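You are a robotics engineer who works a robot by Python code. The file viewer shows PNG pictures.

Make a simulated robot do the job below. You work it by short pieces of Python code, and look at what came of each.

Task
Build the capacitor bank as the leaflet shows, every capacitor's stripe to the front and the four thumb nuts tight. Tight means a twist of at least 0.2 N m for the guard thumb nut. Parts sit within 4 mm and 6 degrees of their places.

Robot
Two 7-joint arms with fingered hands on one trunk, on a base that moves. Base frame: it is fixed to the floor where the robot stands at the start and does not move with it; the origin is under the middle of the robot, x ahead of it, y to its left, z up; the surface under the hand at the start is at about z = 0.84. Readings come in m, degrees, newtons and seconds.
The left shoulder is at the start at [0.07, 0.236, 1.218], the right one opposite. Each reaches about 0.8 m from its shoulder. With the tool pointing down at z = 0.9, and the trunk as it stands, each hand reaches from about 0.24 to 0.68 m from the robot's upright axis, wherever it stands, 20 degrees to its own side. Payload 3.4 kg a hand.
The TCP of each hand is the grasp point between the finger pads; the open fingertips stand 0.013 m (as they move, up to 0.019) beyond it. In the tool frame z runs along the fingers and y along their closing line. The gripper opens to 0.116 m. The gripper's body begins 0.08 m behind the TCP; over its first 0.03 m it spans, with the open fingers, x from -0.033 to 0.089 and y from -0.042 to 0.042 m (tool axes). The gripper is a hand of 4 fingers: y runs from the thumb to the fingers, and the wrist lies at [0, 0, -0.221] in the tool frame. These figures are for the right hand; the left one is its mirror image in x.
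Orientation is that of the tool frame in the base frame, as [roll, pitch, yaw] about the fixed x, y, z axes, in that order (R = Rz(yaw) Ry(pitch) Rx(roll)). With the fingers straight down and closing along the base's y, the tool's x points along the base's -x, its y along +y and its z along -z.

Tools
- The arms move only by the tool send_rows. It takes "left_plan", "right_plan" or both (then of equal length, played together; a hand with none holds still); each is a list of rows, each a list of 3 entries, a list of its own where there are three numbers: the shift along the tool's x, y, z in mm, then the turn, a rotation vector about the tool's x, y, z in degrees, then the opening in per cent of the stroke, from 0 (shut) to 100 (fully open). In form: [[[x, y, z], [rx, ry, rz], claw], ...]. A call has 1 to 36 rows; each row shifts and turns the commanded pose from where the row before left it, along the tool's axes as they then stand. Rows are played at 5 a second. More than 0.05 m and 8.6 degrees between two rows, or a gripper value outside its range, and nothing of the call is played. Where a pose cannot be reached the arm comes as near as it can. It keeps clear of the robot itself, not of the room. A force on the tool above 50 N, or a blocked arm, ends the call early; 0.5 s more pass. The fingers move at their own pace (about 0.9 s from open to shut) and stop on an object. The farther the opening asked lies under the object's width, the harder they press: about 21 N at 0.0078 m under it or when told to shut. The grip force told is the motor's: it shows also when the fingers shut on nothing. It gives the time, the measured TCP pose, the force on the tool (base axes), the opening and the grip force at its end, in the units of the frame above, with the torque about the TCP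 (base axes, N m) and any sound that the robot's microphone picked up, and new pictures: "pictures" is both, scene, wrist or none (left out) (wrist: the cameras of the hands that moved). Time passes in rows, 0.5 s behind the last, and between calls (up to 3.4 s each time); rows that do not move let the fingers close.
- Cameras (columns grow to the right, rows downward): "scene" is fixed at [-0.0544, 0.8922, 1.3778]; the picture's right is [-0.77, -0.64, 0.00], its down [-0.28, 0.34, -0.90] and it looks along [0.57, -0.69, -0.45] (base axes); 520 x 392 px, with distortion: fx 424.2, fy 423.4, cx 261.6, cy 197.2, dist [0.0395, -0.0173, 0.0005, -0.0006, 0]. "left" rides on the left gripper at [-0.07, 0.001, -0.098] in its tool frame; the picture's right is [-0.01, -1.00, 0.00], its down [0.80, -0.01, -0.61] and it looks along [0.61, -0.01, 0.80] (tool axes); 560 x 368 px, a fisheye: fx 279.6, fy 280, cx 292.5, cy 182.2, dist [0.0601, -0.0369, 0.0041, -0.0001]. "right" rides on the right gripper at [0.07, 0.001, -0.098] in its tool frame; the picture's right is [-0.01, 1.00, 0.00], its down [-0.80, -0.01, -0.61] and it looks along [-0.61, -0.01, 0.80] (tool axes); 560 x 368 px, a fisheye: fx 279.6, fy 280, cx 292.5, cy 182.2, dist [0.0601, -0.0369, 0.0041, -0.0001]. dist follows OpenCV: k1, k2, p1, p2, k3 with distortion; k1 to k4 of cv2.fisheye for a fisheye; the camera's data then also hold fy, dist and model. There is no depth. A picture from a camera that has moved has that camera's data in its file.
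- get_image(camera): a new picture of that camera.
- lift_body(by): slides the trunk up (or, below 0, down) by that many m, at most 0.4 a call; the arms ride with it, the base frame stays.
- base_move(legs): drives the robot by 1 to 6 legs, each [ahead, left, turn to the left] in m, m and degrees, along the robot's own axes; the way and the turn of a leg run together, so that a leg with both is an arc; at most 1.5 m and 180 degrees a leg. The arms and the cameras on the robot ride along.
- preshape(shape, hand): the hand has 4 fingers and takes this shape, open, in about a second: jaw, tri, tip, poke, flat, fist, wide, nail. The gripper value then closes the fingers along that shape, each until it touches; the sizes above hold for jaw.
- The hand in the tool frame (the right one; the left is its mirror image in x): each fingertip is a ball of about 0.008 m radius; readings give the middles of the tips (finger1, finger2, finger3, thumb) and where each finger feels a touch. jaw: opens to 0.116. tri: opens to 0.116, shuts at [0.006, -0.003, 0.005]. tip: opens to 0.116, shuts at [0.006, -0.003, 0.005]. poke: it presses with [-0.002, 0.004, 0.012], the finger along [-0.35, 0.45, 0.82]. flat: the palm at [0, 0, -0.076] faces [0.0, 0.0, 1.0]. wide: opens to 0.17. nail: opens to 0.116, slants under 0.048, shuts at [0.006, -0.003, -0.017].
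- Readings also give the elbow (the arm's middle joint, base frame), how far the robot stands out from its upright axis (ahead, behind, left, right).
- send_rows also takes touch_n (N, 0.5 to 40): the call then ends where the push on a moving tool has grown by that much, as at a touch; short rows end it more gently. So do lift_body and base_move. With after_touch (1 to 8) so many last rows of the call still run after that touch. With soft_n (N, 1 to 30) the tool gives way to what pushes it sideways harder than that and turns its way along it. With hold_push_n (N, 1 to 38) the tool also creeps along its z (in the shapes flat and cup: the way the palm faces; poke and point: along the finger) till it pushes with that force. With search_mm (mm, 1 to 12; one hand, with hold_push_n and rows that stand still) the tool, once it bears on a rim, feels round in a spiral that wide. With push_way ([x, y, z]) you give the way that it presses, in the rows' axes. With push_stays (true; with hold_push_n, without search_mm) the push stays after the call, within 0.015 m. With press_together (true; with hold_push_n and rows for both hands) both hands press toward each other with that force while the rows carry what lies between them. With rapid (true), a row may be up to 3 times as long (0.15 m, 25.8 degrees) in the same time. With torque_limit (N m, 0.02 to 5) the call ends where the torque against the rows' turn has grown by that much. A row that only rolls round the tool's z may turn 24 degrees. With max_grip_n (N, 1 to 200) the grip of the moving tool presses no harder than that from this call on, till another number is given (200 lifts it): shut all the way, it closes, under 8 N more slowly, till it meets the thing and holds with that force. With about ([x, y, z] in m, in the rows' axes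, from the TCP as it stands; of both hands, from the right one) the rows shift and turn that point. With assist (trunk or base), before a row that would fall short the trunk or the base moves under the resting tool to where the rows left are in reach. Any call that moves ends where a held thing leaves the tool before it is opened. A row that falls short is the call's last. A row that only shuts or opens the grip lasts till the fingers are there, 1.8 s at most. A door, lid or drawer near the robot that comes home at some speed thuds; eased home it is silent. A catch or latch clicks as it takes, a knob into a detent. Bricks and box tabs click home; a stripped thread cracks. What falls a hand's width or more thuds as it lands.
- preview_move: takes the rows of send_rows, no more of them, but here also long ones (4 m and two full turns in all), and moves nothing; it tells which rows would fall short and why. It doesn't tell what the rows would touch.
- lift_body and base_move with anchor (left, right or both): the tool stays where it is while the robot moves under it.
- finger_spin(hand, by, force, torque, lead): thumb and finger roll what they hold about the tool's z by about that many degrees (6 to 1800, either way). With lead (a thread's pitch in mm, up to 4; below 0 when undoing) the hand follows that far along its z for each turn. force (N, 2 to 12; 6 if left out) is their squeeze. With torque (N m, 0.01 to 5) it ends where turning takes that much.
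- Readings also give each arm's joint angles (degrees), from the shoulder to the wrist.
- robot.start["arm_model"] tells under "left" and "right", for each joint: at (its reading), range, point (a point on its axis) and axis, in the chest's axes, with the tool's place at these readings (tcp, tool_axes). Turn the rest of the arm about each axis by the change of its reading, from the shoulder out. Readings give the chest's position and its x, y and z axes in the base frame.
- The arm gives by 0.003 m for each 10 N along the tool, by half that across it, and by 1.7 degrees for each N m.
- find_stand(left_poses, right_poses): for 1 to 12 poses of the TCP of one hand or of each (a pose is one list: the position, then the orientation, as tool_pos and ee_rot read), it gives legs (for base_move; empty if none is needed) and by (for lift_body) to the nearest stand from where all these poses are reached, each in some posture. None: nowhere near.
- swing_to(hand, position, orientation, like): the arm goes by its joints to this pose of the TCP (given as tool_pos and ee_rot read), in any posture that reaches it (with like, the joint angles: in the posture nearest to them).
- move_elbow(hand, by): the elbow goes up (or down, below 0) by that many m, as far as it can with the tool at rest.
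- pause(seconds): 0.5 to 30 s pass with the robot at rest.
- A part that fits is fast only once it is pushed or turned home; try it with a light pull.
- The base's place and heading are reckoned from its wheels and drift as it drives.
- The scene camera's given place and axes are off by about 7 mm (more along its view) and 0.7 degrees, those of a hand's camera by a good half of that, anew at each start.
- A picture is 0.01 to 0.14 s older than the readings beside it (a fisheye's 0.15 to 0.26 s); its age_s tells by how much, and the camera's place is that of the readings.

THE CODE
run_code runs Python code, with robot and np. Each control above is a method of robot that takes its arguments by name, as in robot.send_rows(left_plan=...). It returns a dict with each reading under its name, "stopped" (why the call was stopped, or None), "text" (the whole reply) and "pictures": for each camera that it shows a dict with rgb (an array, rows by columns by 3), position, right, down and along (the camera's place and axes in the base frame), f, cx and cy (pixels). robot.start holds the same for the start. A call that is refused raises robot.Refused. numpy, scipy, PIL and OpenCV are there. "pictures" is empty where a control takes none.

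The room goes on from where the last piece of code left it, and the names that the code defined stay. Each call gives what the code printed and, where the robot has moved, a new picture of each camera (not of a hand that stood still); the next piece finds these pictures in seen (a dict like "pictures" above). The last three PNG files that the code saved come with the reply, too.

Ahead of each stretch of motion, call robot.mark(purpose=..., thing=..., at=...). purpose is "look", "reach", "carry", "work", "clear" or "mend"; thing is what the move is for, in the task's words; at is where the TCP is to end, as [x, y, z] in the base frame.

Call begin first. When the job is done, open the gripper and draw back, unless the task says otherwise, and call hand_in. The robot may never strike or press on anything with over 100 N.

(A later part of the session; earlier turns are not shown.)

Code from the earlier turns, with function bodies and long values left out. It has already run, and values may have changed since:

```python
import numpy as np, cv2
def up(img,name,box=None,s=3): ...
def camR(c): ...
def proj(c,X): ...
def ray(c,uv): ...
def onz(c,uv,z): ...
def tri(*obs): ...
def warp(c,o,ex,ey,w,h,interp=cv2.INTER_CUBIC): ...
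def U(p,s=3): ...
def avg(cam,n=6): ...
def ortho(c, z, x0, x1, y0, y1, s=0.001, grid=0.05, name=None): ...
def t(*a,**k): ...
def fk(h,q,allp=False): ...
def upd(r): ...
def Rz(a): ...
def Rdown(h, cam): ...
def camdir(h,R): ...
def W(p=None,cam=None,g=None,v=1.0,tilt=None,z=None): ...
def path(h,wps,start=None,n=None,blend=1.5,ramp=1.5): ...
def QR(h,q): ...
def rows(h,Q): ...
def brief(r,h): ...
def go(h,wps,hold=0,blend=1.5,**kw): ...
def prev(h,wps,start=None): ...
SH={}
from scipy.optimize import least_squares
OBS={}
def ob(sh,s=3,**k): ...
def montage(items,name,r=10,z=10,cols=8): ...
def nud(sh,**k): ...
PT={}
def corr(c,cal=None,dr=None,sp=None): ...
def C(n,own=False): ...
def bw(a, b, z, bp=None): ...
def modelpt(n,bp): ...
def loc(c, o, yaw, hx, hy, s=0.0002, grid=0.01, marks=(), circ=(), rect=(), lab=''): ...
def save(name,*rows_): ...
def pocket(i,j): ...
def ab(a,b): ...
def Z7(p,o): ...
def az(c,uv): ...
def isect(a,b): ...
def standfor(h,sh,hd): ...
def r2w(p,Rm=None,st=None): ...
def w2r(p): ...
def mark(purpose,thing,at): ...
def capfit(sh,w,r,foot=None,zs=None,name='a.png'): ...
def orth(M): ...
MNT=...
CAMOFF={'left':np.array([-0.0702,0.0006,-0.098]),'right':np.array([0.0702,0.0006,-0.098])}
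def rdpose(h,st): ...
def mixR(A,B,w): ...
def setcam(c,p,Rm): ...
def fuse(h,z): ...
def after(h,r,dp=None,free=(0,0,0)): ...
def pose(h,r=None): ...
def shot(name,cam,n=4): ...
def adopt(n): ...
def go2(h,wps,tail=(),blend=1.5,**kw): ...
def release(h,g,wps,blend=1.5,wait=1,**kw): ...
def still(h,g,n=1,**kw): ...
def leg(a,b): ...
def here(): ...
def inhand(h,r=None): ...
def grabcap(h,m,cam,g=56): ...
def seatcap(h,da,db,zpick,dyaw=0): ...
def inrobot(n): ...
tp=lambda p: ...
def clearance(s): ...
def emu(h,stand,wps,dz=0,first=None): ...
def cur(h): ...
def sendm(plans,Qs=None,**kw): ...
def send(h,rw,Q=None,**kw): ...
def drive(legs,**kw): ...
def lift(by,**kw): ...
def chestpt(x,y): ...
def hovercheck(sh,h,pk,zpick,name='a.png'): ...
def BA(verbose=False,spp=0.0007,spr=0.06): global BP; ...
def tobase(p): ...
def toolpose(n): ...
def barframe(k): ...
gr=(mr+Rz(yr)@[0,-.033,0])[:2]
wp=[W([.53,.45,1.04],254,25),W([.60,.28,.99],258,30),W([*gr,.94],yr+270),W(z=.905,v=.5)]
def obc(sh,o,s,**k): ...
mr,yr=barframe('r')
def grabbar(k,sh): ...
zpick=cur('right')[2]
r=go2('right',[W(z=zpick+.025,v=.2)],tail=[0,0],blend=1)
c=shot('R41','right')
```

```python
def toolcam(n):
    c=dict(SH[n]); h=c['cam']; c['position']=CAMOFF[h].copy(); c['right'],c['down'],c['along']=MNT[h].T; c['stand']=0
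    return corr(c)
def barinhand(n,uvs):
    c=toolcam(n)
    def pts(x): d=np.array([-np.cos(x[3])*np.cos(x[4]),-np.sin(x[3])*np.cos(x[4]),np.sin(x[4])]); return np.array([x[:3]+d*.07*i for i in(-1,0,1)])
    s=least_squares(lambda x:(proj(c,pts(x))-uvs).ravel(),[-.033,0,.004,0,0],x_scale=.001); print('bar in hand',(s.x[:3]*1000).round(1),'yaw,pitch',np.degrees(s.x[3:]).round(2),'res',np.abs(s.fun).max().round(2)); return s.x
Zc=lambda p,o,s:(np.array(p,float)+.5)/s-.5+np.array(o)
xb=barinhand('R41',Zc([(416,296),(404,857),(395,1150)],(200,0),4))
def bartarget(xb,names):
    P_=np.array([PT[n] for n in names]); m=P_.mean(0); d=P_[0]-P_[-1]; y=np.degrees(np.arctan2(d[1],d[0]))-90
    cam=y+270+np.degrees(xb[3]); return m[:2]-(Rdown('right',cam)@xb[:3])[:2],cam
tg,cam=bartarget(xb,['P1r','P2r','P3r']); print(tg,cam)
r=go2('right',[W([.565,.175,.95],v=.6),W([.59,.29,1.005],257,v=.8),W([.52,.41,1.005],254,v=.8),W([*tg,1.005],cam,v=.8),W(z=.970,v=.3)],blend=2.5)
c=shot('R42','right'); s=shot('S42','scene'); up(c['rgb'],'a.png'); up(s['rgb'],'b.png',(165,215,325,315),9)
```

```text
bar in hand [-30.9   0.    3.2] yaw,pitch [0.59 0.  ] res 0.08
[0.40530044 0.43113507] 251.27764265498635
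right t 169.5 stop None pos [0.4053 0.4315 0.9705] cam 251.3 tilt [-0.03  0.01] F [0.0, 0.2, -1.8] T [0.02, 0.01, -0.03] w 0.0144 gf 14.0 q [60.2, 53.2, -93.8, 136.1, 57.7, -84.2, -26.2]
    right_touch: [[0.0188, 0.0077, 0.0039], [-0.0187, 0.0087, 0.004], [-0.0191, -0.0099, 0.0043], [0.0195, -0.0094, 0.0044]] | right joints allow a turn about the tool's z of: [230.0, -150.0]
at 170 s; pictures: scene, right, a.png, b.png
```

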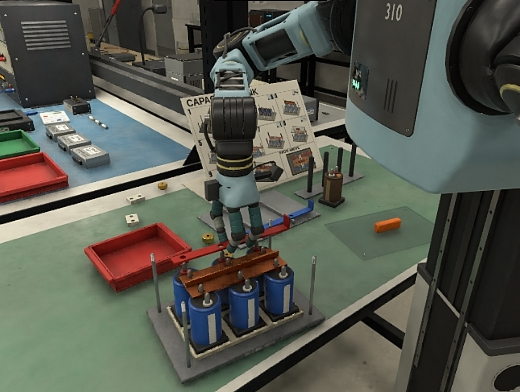

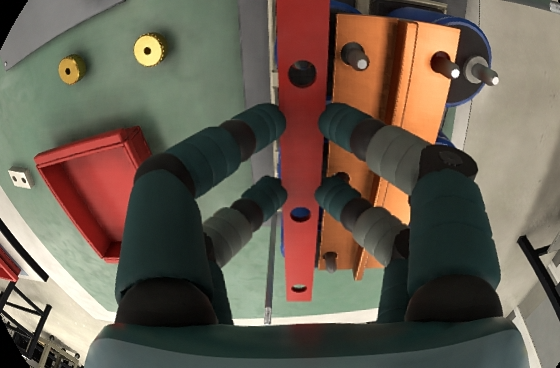

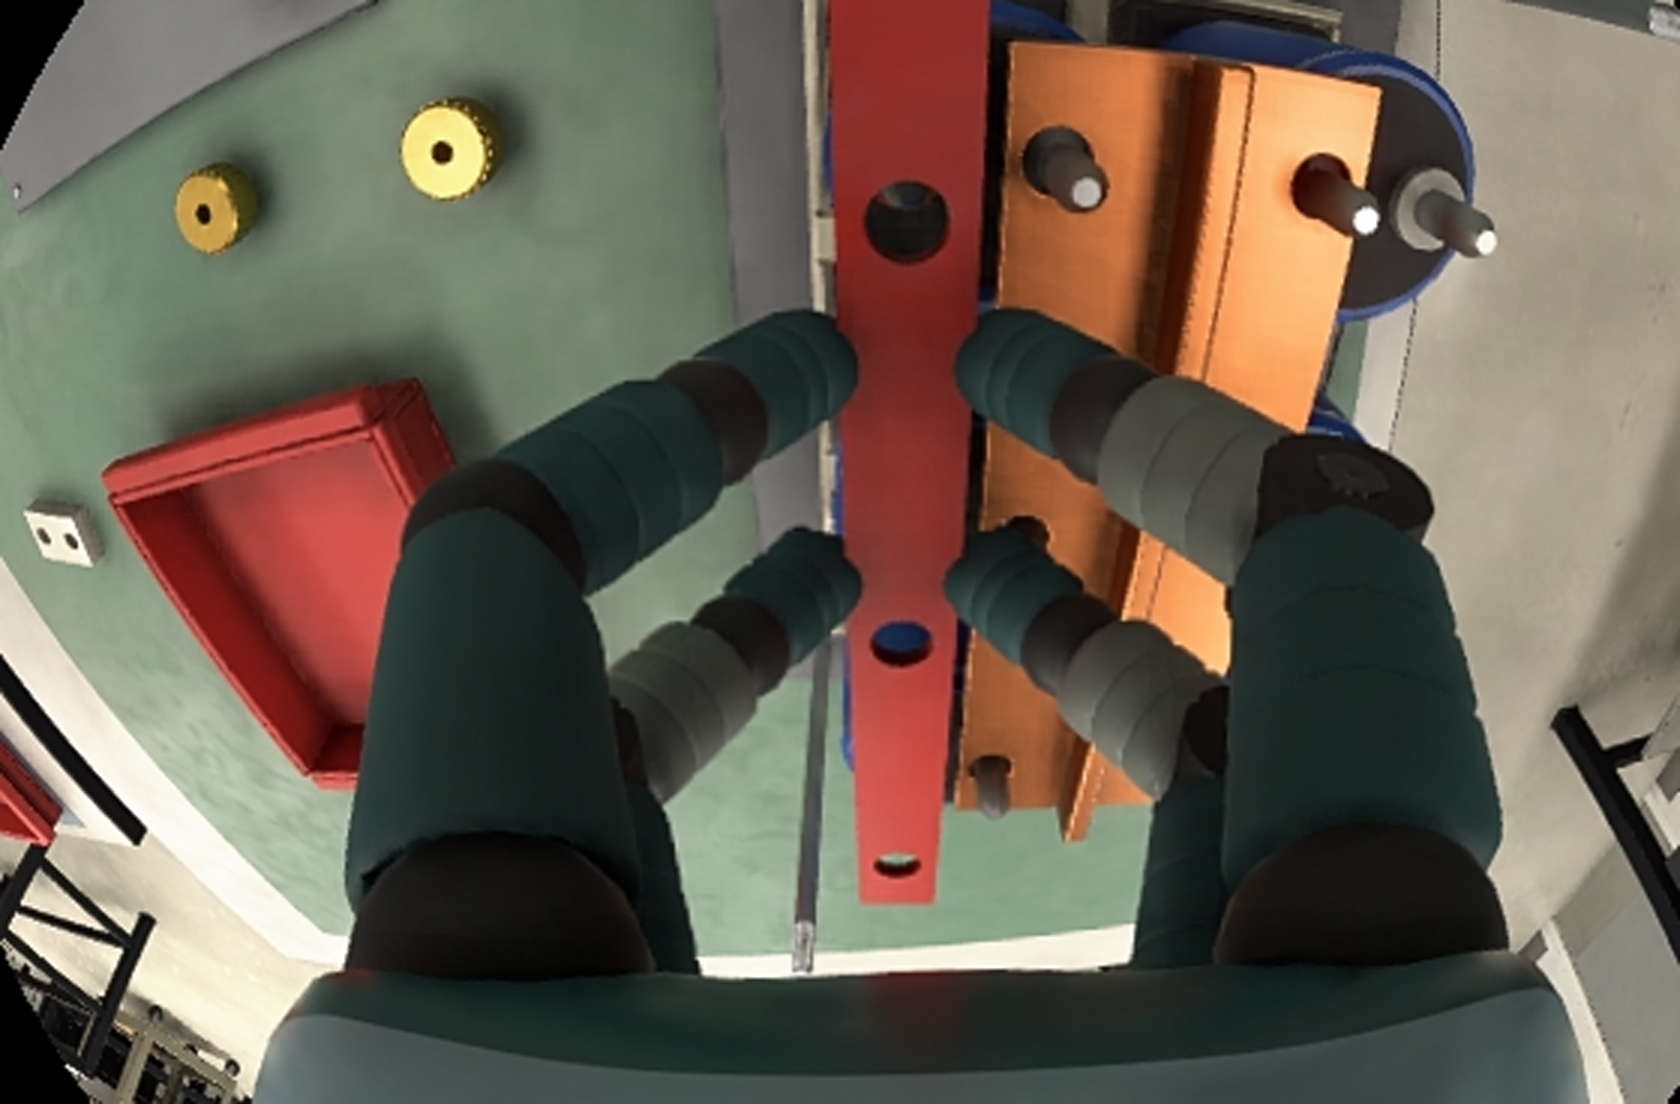

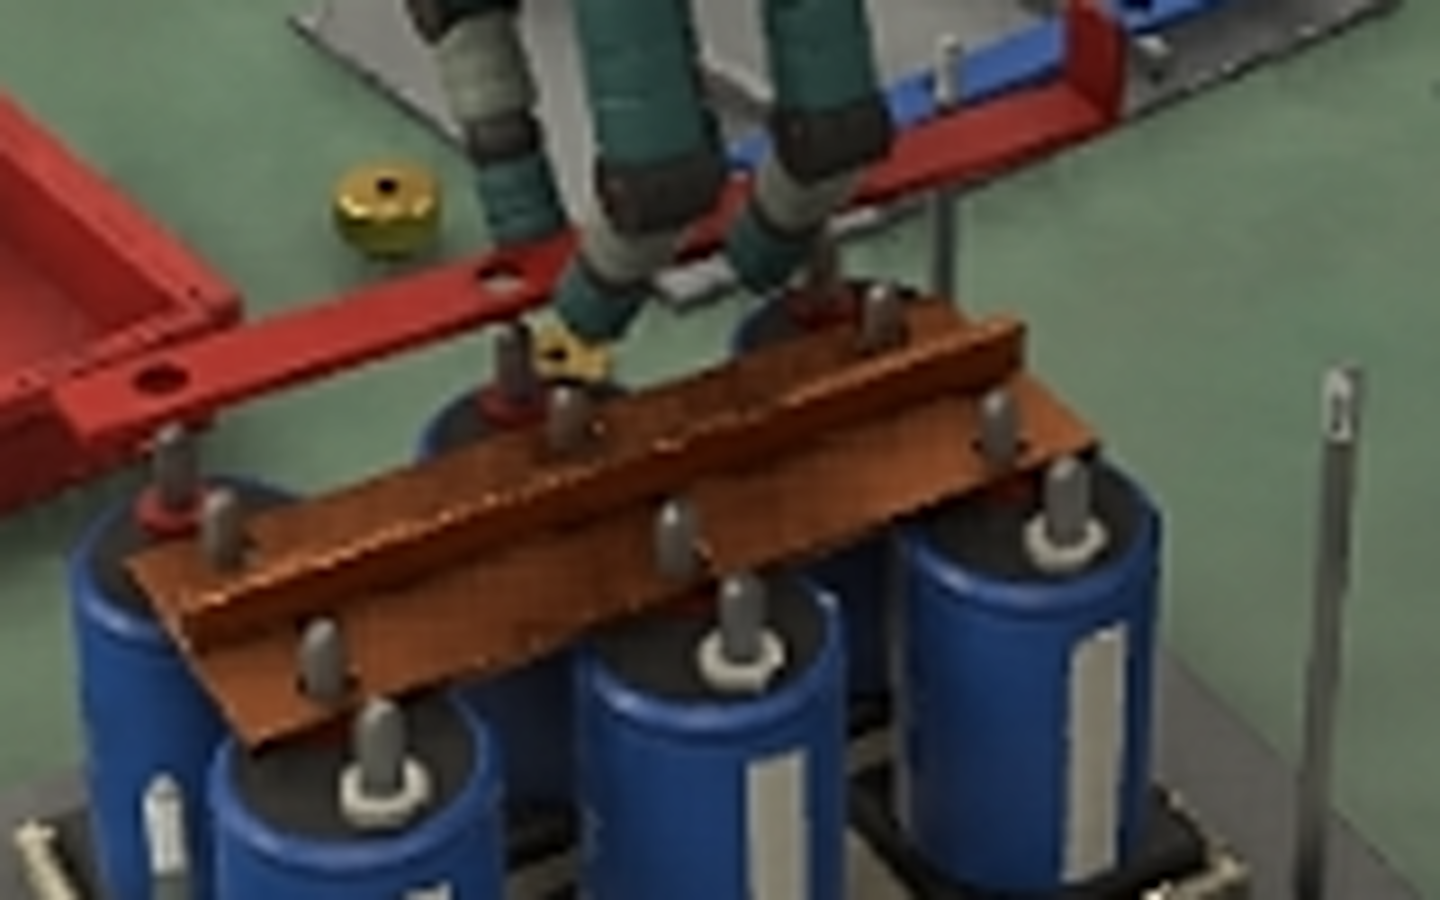

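```python
ob('R42',P3w=(1085,192),P4r=(1365,218),P4w=(1486,241),P1w=(995,814),n1=(442,152),n2=(204,214),Ra1=(71,541),Ra2=(43,537))
BA(); adopt('R42')
def barcheck(n,uvs,names):
    xb=barinhand(n,U(uvs)); p,Rm=toolpose(n)
    d=np.array([-np.cos(xb[3])*np.cos(xb[4]),-np.sin(xb[3])*np.cos(xb[4]),np.sin(xb[4])]); H=np.array([p+Rm@(xb[:3]+d*.07*i) for i in(1,0,-1)])
    E_=np.array([tobase(h)-tobase(PT[m]) for h,m in zip(H,names)]); print('hole minus stud (a,b,z mm), left to right\n',E_)
    return E_,xb
E_,xb=barcheck('R42',[(906,221),(901,643),(897,866)],['P1r','P2r','P3r'])
```

```text
rms px 0.33 big []
right [-3.5  2.6  1.5] [-0.21 -0.09 -0.01] BP [0.3718 0.4756] -18.97 [0.1151 0.0699 0.8513 0.9757 0.1031 0.0668 0.8581] stand [-0.61  2.31 -0.15]
{'R38': [-0.5, 0.26, 0.17, 0.01, 0.01, 0.02], 'R39': [-0.33, -0.44, 0.57, -0.0, 0.01, 0.01], 'R42': [0.1, 0.68, 0.6, -0.01, 0.03, -0.02]}
bar in hand [-31.1  -0.3   3.2] yaw,pitch [ 0.24 -0.77] res 0.0
hole minus stud (a,b,z mm), left to right
 [[-0.3  0.9 13. ]
 [-0.3  2.3 12.4]
 [ 0.6  1.5 11.5]]
at 170 s; pictures: none, as the robot has not moved
```

```python
p=cur('right')
r=go2('right',[W([*(p[:2]+ab(-.0002,-.0015)),p[2]-.002],p[3]-.35,v=.06),W(z=.953,v=.06)],touch_n=3,blend=1)
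c=shot('R43','right'); s=shot('S43','scene'); up(c['rgb'],'a.png',(200,0,420,320),4); up(s['rgb'],'b.png',(165,215,325,315),9)
```

```text
right t 171.7 stop stopped in row 8 (right hand): the force on the tool changed by as much as was asked; the commanded pose now lies on the row's line, as far along as the tool got pos [0.4049 0.4307 0.9576] cam 250.9 tilt [-0.02  0.04] F [0.0, -0.6, -1.7] T [-0.01, -0.01, -0.02] w 0.0145 gf 14.3 q [58.6, 53.1, -95.0, 134.8, 55.3, -82.8, -25.9]
    right_touch: [[0.0196, 0.0089, 0.0045], [-0.0188, 0.0093, 0.0042], [-0.0185, -0.0087, 0.0043], [0.0195, -0.0096, 0.0047]] | right joints allow a turn about the tool's z of: [240.0, -160.0] | stopped in row 8 (right hand): the force on the tool changed by as much as was asked; the commanded pose now lies on the row's line, as far along as the tool got
at 172 s; pictures: scene, right, a.png, b.png
```

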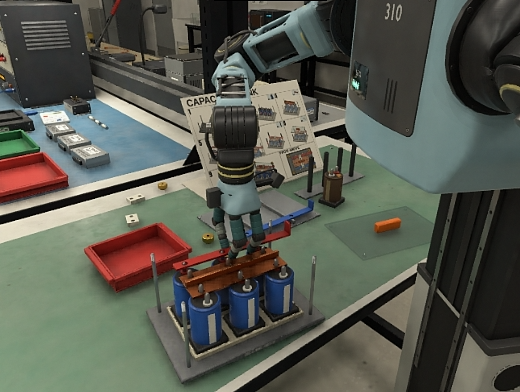

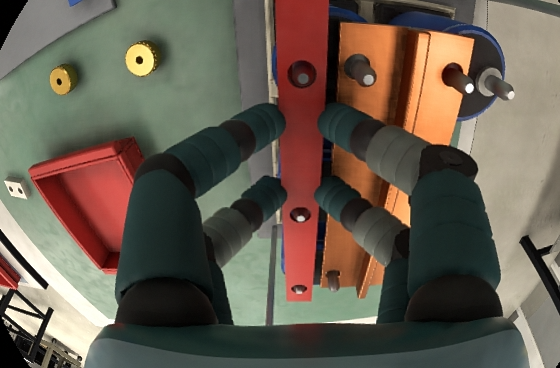

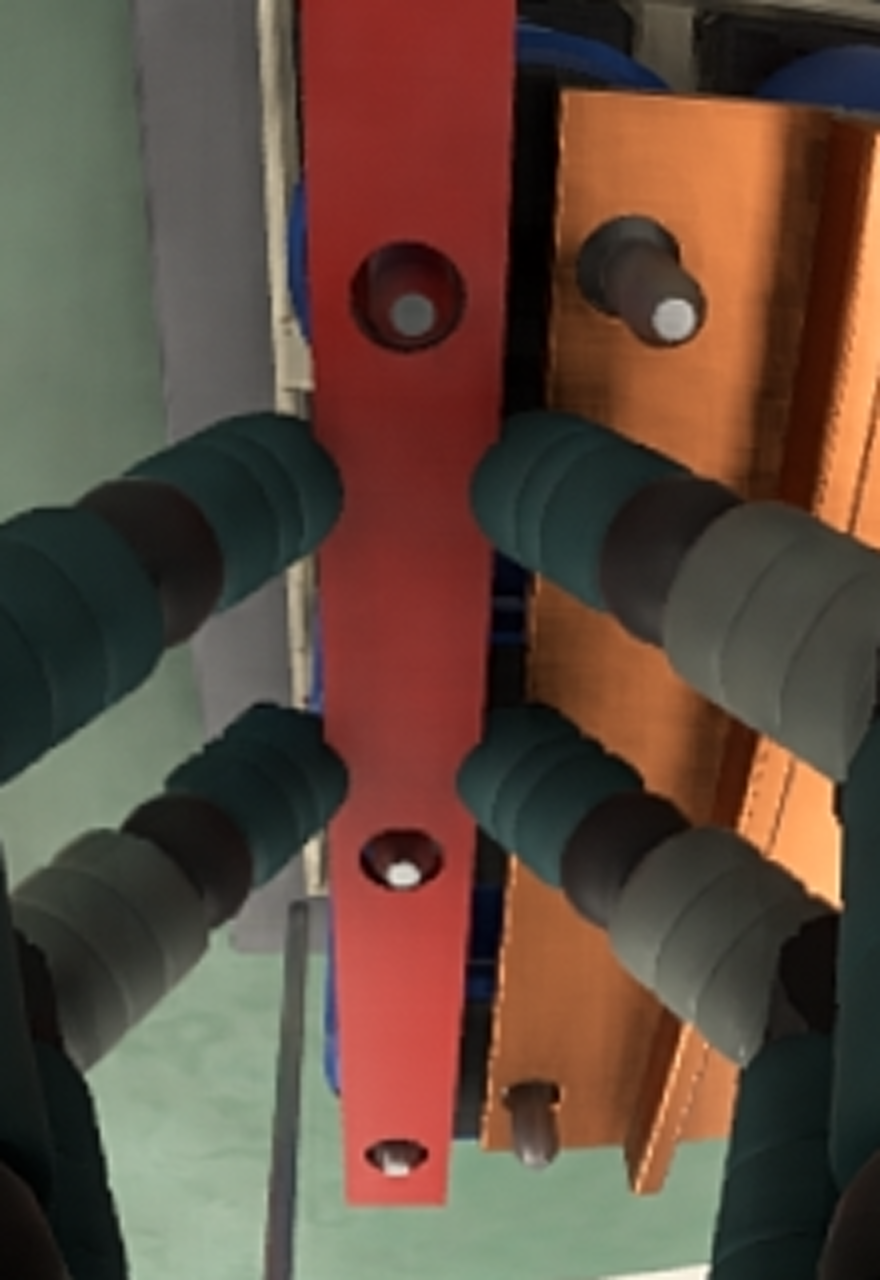

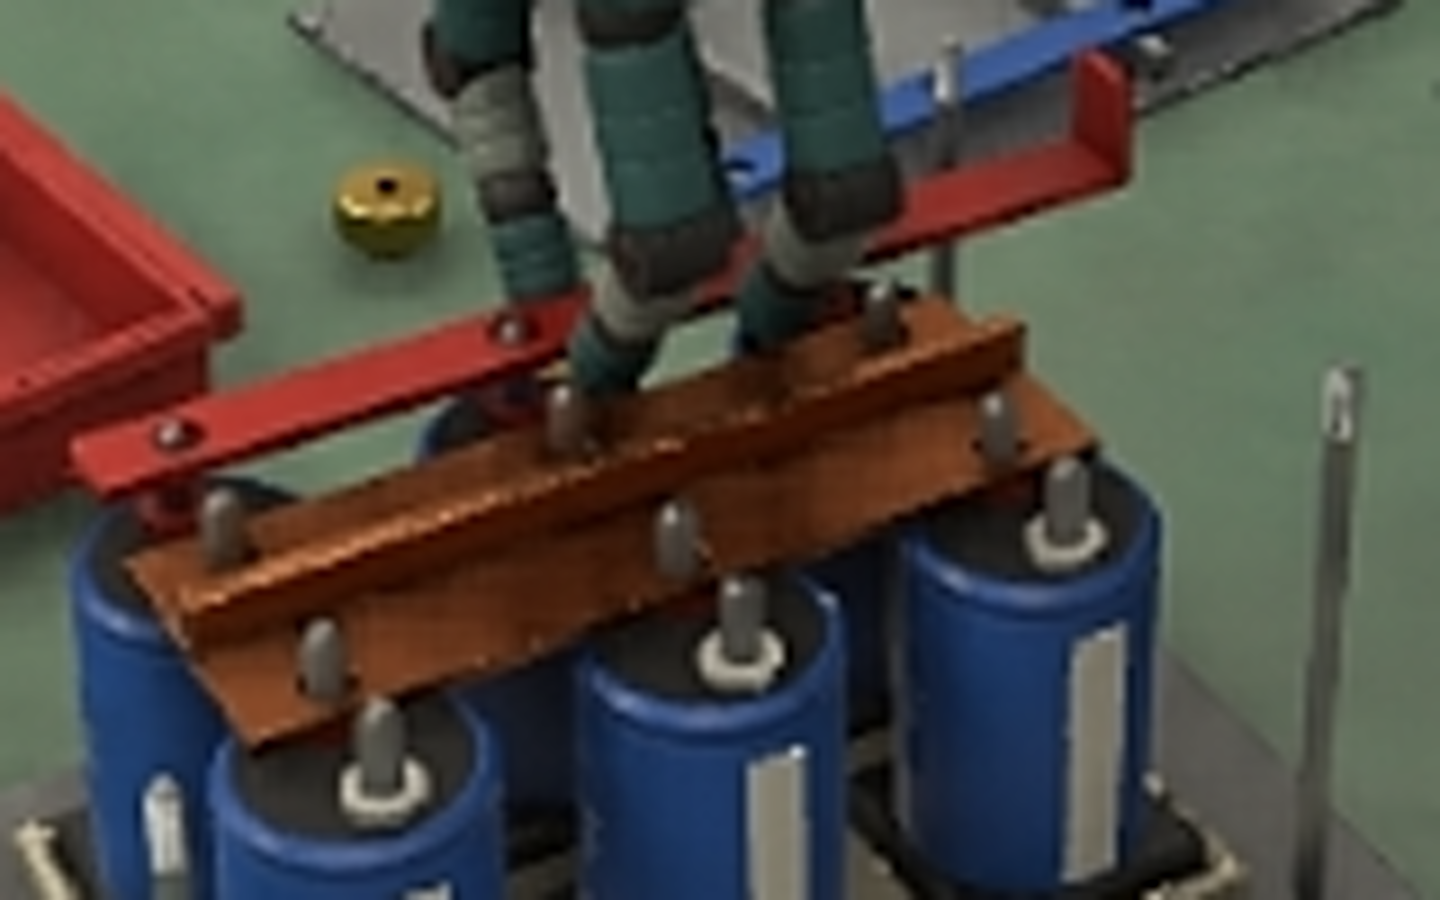

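```python
mark('clear','red bar',[*cur('right')[:2],1.01])
r=release('right',19,[W(z=.975,v=.3),W(z=1.01,g=25)],wait=2)
c=shot('R44','right'); s=shot('S44','scene'); up(c['rgb'],'a.png'); up(s['rgb'],'b.png',(165,215,325,315),9)
```

```text
right t 174.0 stop None pos [0.4047 0.4306 1.0094] cam 250.9 tilt [-0.03  0.01] F [-0.3, 0.2, -0.4] T [0.0, 0.02, 0.0] w 0.0297 gf 0.1 q [63.1, 54.3, -89.5, 140.2, 63.7, -88.5, -24.6]
    right joints allow a turn about the tool's z of: [210.0, -150.0]
at 174 s; pictures: scene, right, a.png, b.png
```

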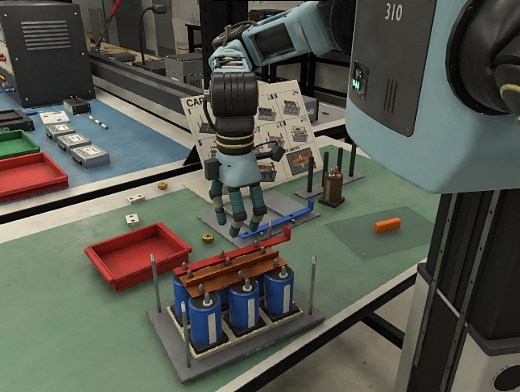

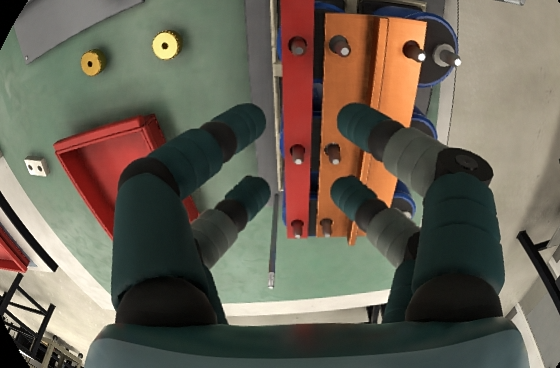

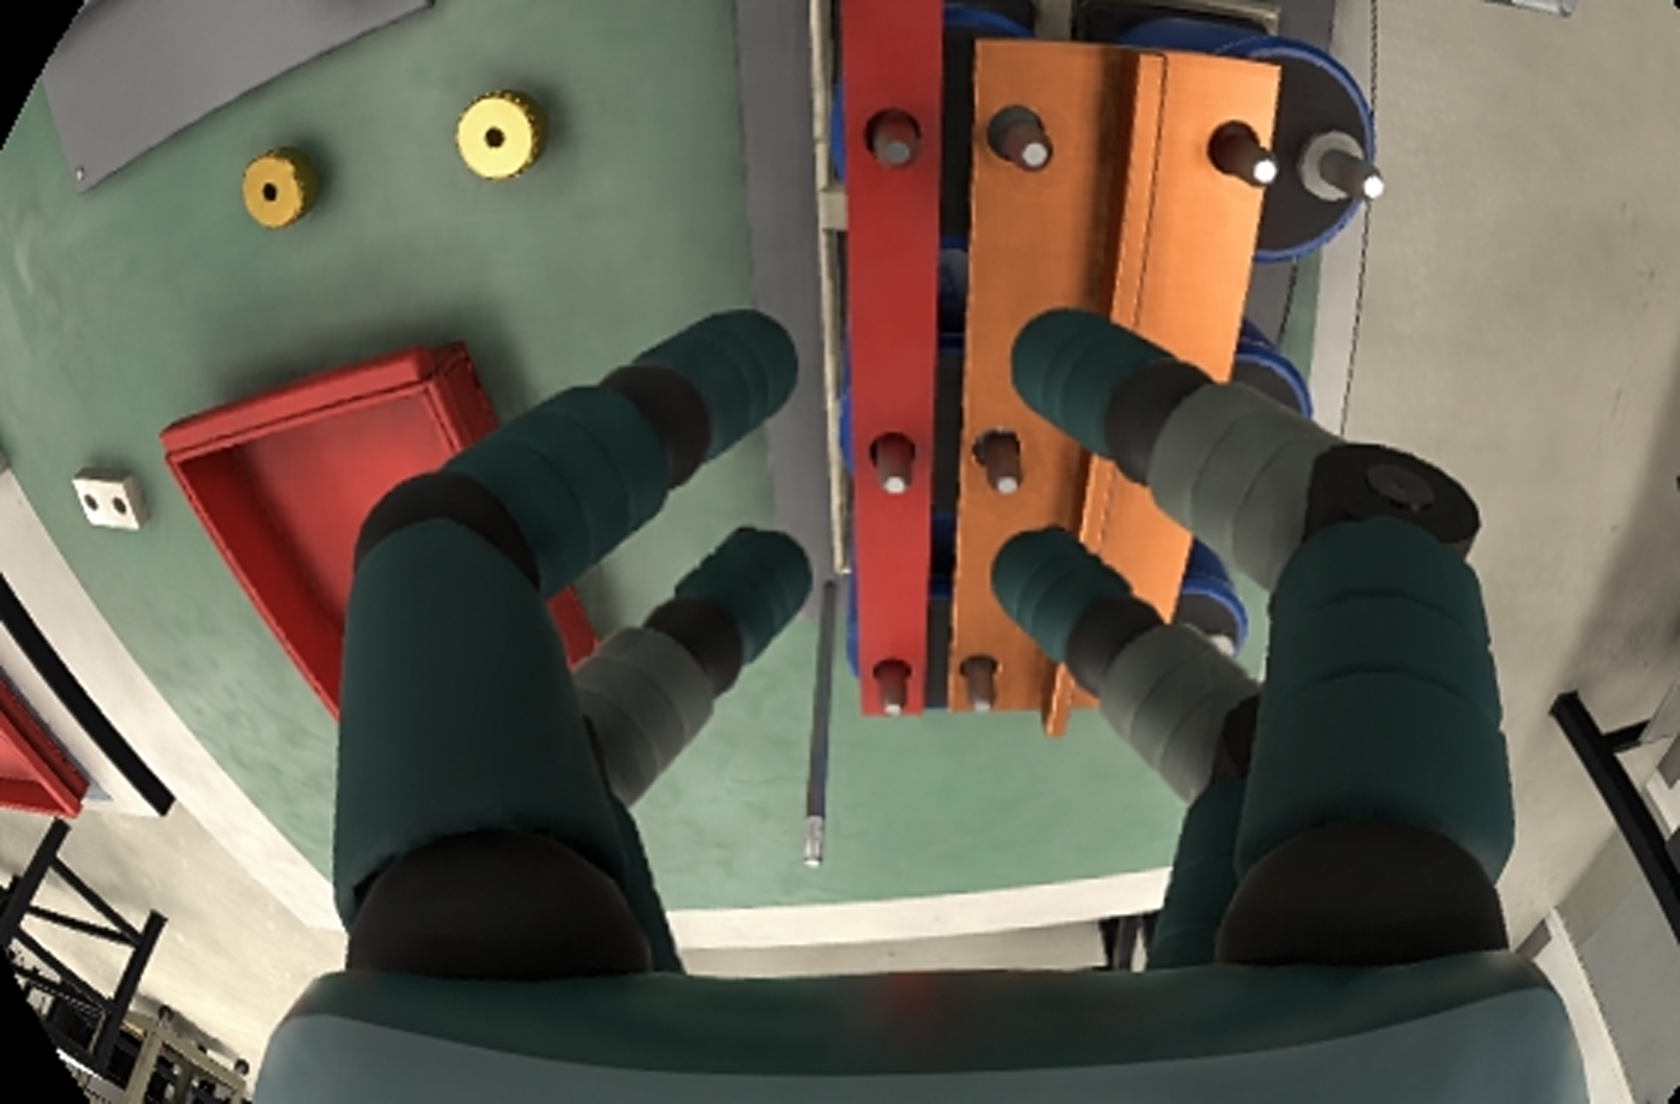

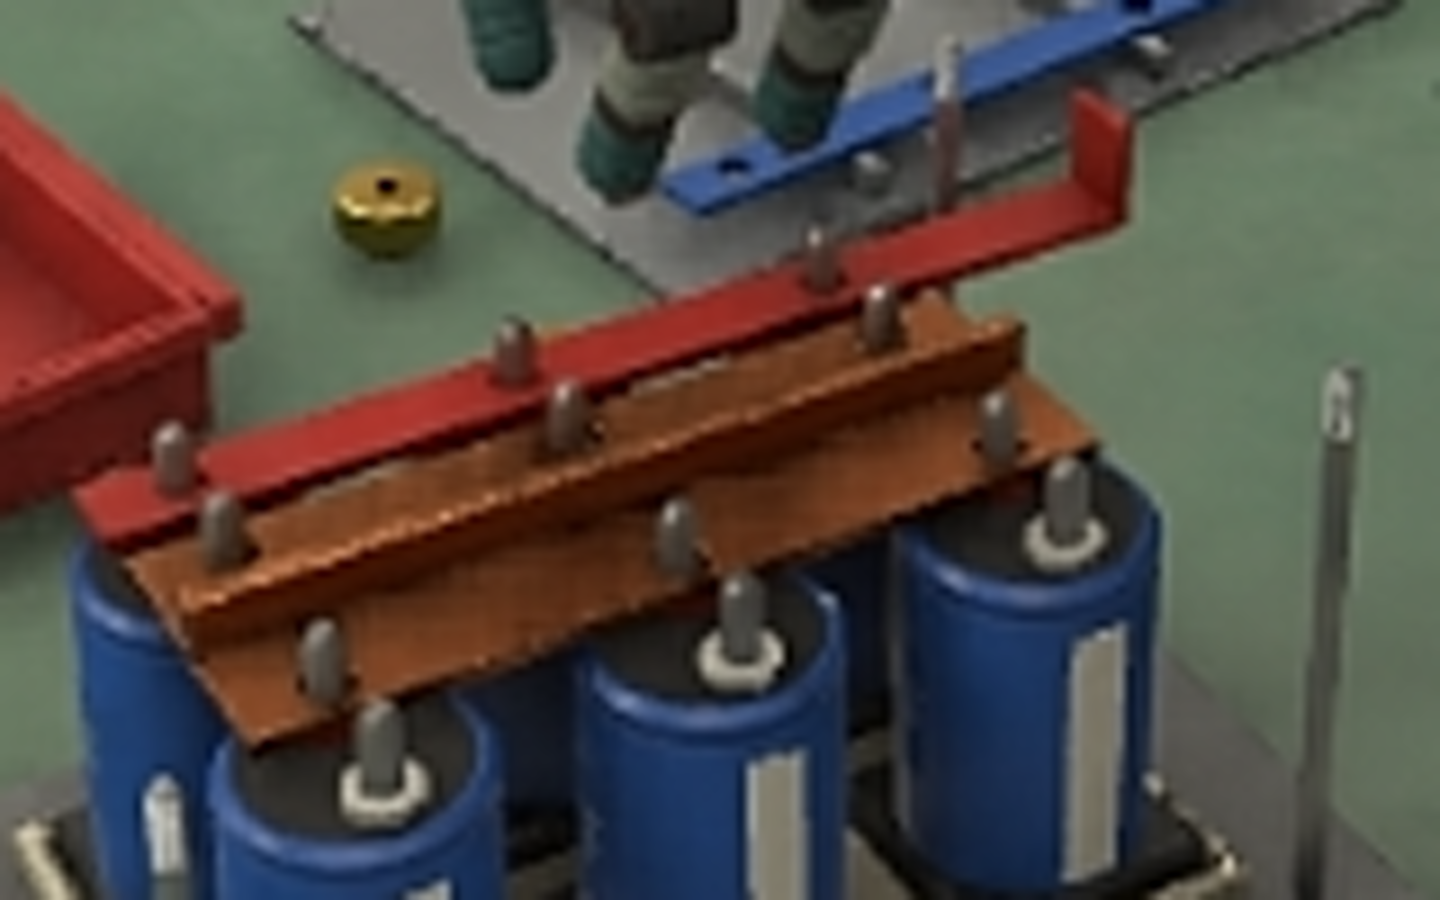

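```python
ob('R44',P3r=(898,152),P3w=(1034,155),P4r=(1264,171),P4w=(1372,186),P2r=(895,484),P2w=(1007,483),P1r=(893,710),P1w=(983,706),rtBL=(813,861),n1=(494,137),n2=(270,191))
ob('S44',9,P5w=(742+165*9,574+215*9),P5r=(674+165*9,503+215*9),P6w=(378+165*9,703+215*9),P6r=(320+165*9,622+215*9))
ob('R31',P6w=(954,299))
mb,yb=barframe('b'); gb=(mb+Rz(yb)@[0,-.034,0])[:2]
wp=[W([.53,.41,1.005],254),W([.58,.28,.97],258,30),W([*gb,.925],yb+270),W(z=.90,v=.5)]
prev('right',wp+[W(z=.863),W([*(gb+[.005,0]),.92]),W([.58,.28,.99],257),W([.52,.42,1.005],254),W(bw(-.046,-.033,1.005),251),W(z=.95)])
mark('reach','blue bar',[*gb,0.863])
r=go2('right',wp,blend=2)
c=shot('R45','right'); up(c['rgb'],'a.png')
```

```text
26 rows: every row is in reach
right fingertips at the last pose, as now bent (base frame): [[0.29, 0.447, 0.947], [0.302, 0.483, 0.947], [0.345, 0.468, 0.946], [0.332, 0.433, 0.947]]
right t 177.9 stop None pos [0.5086 0.1703 0.9004] cam 259.2 tilt [0.06 0.02] F [-0.1, -0.5, -0.1] T [0.02, -0.04, -0.02] w 0.0347 gf 0.1 q [48.5, 109.4, -114.9, 135.3, 41.4, -38.8, -72.4]
    right joints allow a turn about the tool's z of: [270.0, -220.0]
at 178 s; pictures: scene, right, a.png
```

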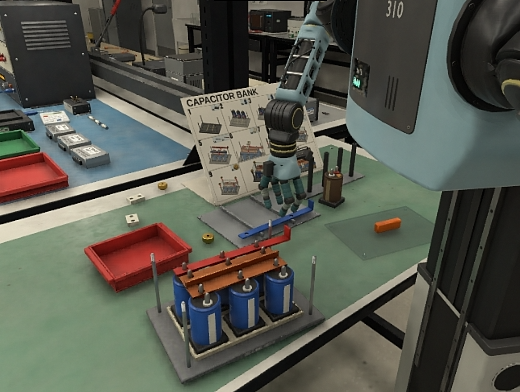

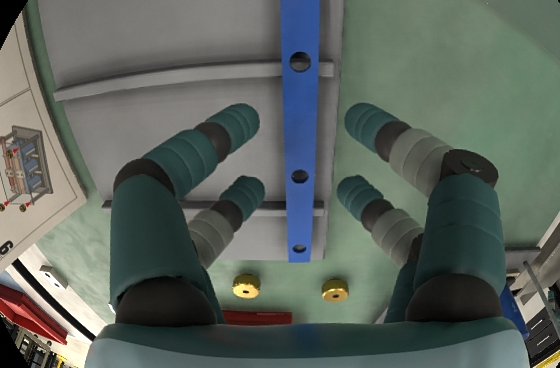

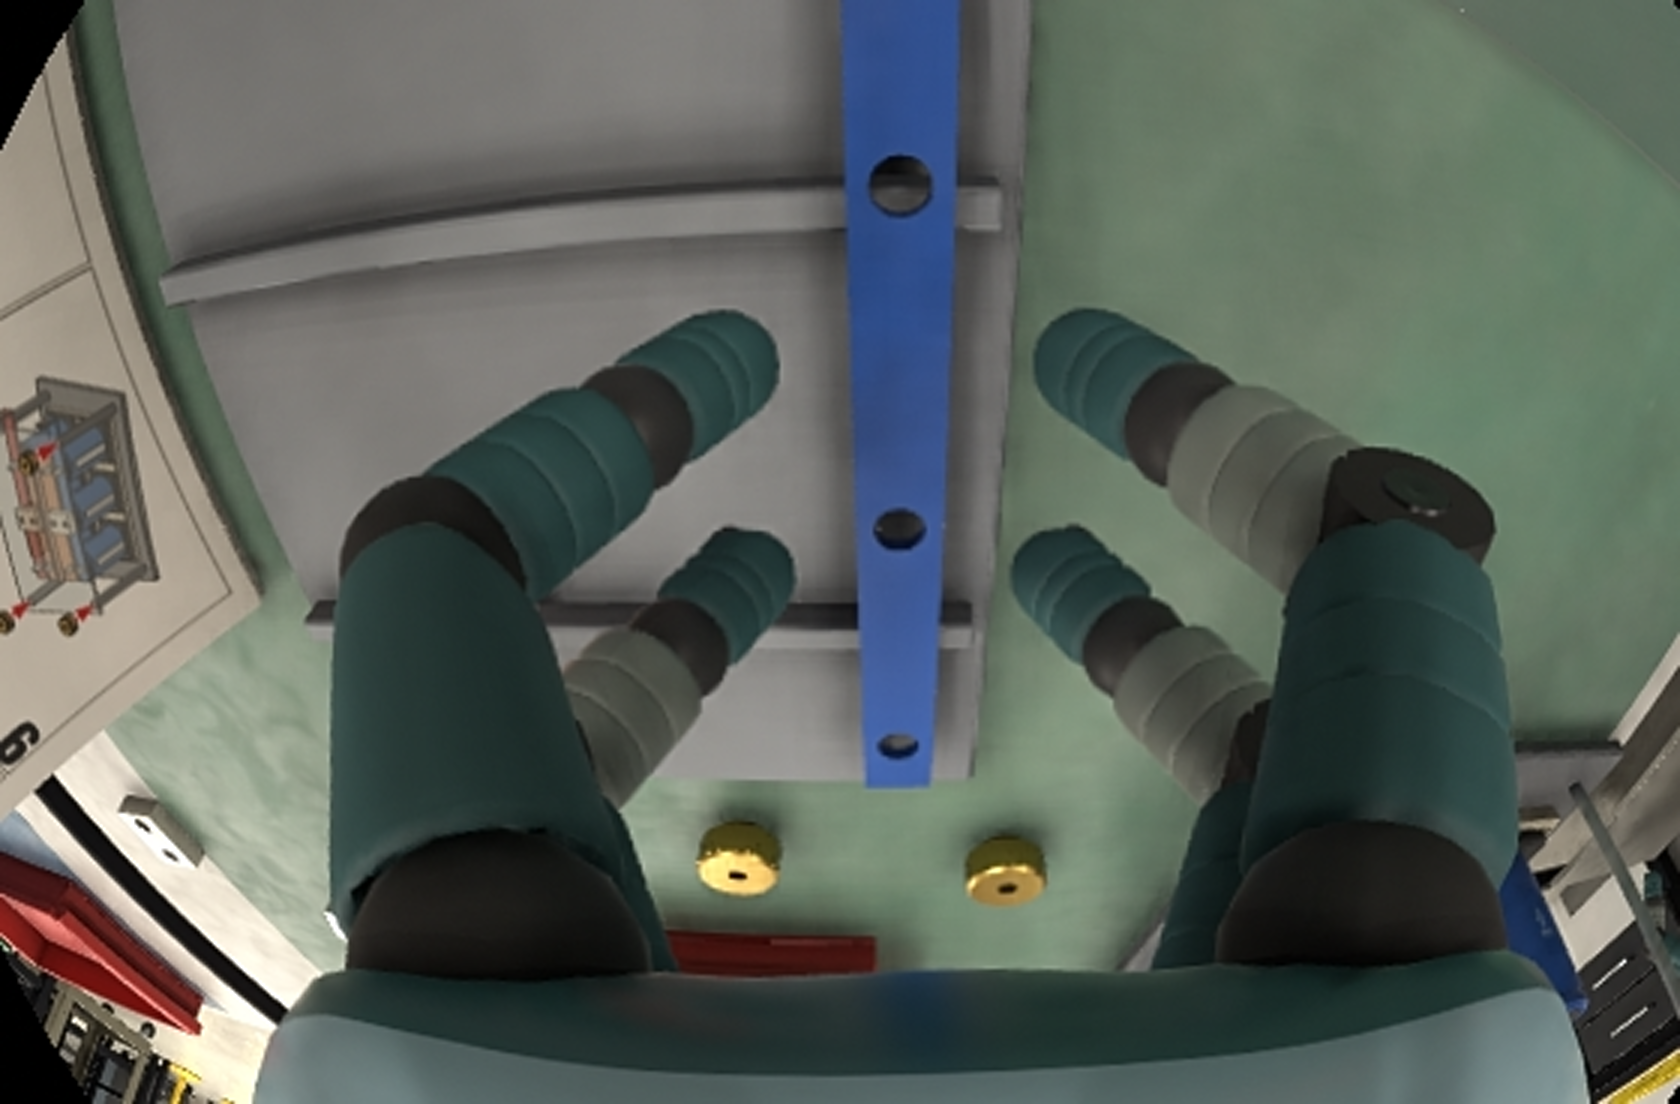

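```python
import inspect
ob('R45',s=3,b1=(900,185),b2=(899,528),b3=(898,745),n2=(738,875),n1=(1007,888))
BA()
adopt('R45')
print(cur('right'))
for k in ['b1','b2','b3','r1','r2','r3','P1w','P2w','P3w','P4w','P5w','P6w','P1r','P2r','P3r','P4r','P5r','P6r']:
    if k in PT: print(k,np.round(PT[k],4))
```

```text
rms px 0.33 big []
right [-3.5  2.6  1.6] [-0.2  -0.08 -0.01] BP [0.3718 0.4756] -18.98 [0.1151 0.0699 0.8513 0.9757 0.1031 0.0668 0.8581] stand [-0.64  2.36 -0.16]
{'R44': [-0.22, 0.21, -0.78, -0.01, 0.03, 0.01], 'R45': [0.01, -0.62, -0.45, -0.03, 0.0, -0.03]}
[5.08591169e-01 1.69179306e-01 8.99601988e-01 2.59192194e+02
 6.48454736e-02 1.90468571e-02 3.00000000e+01]
b1 [0.5018 0.135  0.8587]
b2 [0.5149 0.2037 0.8588]
b3 [0.528  0.2724 0.8588]
r1 [0.553  0.125  0.8589]
r2 [0.5661 0.194  0.8589]
r3 [0.5793 0.2628 0.8588]
P1w [0.4157 0.5342 0.9559]
P2w [0.3924 0.4676 0.9559]
P3w [0.3692 0.4022 0.9559]
P4w [0.3047 0.4245 0.9559]
P5w [0.3277 0.4895 0.9559]
P6w [0.3505 0.556  0.9559]
P1r [0.4386 0.5272 0.9559]
P2r [0.4152 0.4597 0.9558]
P3r [0.3919 0.3945 0.9559]
P4r [0.3275 0.4164 0.9557]
P5r [0.3504 0.4819 0.9559]
P6r [0.3733 0.5481 0.9559]
at 178 s; pictures: none, as the robot has not moved
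```

```python
print(barframe('b'))
r=grabbar('b','R46'); print(r['text'][-700:])
up(SH['R46']['rgb'],'a.png')
```

```text
(array([0.51493129, 0.20369395, 0.85876543]), np.float64(-10.801650872900737))
right t 180.7 stop None pos [0.5087 0.1716 0.8631] cam 259.2 tilt [0.06 0.02] F [0.1, -0.4, -0.6] T [-0.03, 0.01, -0.01] w 0.0158 gf 14.6 q [50.3, 101.2, -120.0, 128.9, 36.0, -36.7, -65.2]
    right_mean force: [0.06, 0.01, 0.18] | right_touch: [[0.0189, 0.0086, 0.0042], [-0.019, 0.0075, 0.0044], [-0.0192, -0.0102, 0.0035], [0.0188, -0.0097, 0.0039]] | right joints allow a turn about the tool's z of: [250.0, -110.0]
[[0.0195, 0.0121, 0.0043], [-0.0191, 0.0126, 0.0045], [-0.0188, -0.0156, 0.0038], [0.019, -0.0152, 0.0035]]
e: 14.6
right_shape: jaw
right_fingertips: [[0.0195, 0.0121, 0.0043], [-0.0191, 0.0126, 0.0045], [-0.0188, -0.0156, 0.0038], [0.019, -0.0152, 0.0035]]
right_touch: [[0.0189, 0.0086, 0.0042], [-0.019, 0.0075, 0.0044], [-0.0192, -0.0102, 0.0035], [0.0188, -0.0097, 0.0039]]
right_joint angles: [50.3, 101.2, -120.0, 128.9, 36.0, -36.7, -65.2]
right_elbow: [0.5313, 0.0068, 1.3414]
right joints allow a turn about the tool's z of: [250.0, -110.0]
trunk travel left (down, up): [-0.84, 0.1]
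robot x, y, heading: [0.1147, 0.3055, 50.0]
stands out: [0.268, 0.263, 0.483, 0.576]
chest position: [0.1177, 0.304, 1.3344]
chest axes: [[0.6405, 0.768, -0.0002], [-0.768, 0.6405, 0.0004], [0.0004, -0.0001, 1.0]]
at 181 s; pictures: scene, right, a.png
```

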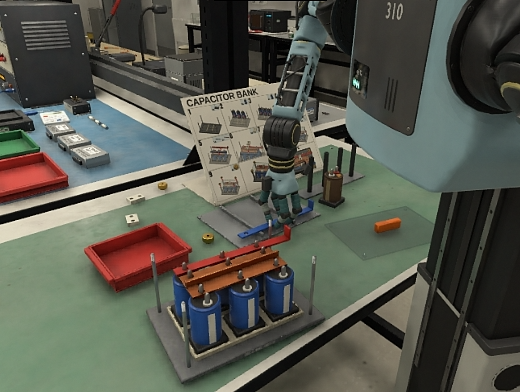

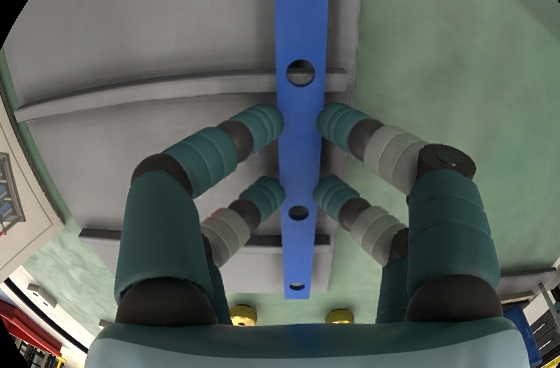

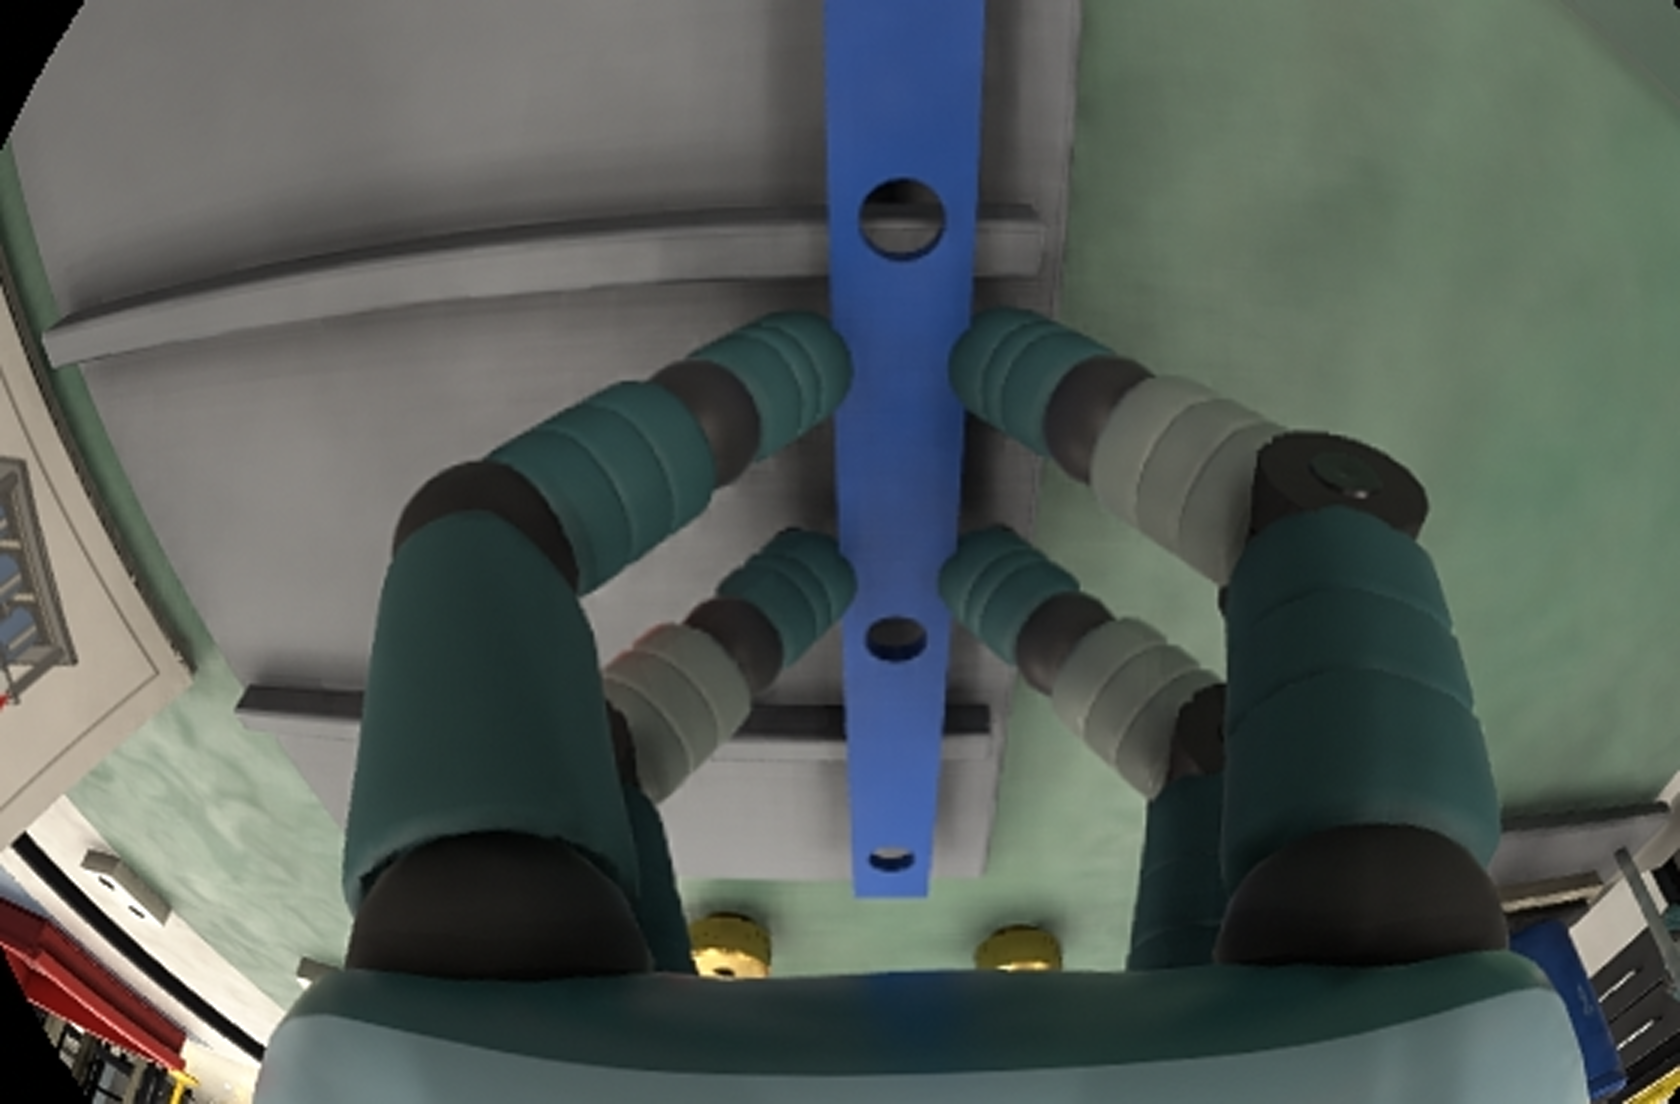

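```python
xb=barinhand('R46',U([(902,219),(896,638),(891,858)]))
tg,cm=bartarget(xb,['P6w','P5w','P4w']); print(tg,cm)
mark('carry','blue bar',[*tg,.958])
r=go2('right',[W(z=.875,v=.25),W(z=.90,v=.6)],blend=1,max_grip_n=14)
shot('R47','right'); up(SH['R47']['rgb'],'a.png')
```

```text
bar in hand [-30.9  -1.2   4.2] yaw,pitch [0.57 0.1 ] res 0.11
[0.31667571 0.46114065] 251.36480006147355
right t 181.9 stop None pos [0.5089 0.1719 0.9004] cam 259.2 tilt [0.06 0.02] F [0.4, 0.0, -0.6] T [0.0, 0.02, -0.01] w 0.0158 gf 14.2 q [48.7, 109.5, -114.2, 135.9, 42.2, -39.7, -72.7]
    right_touch: [[0.0189, 0.0079, 0.004], [-0.0192, 0.0075, 0.0037], [-0.0191, -0.0102, 0.0041], [0.0187, -0.0103, 0.004]] | right joints allow a turn about the tool's z of: [270.0, -110.0]
at 182 s; pictures: scene, right, a.png
```

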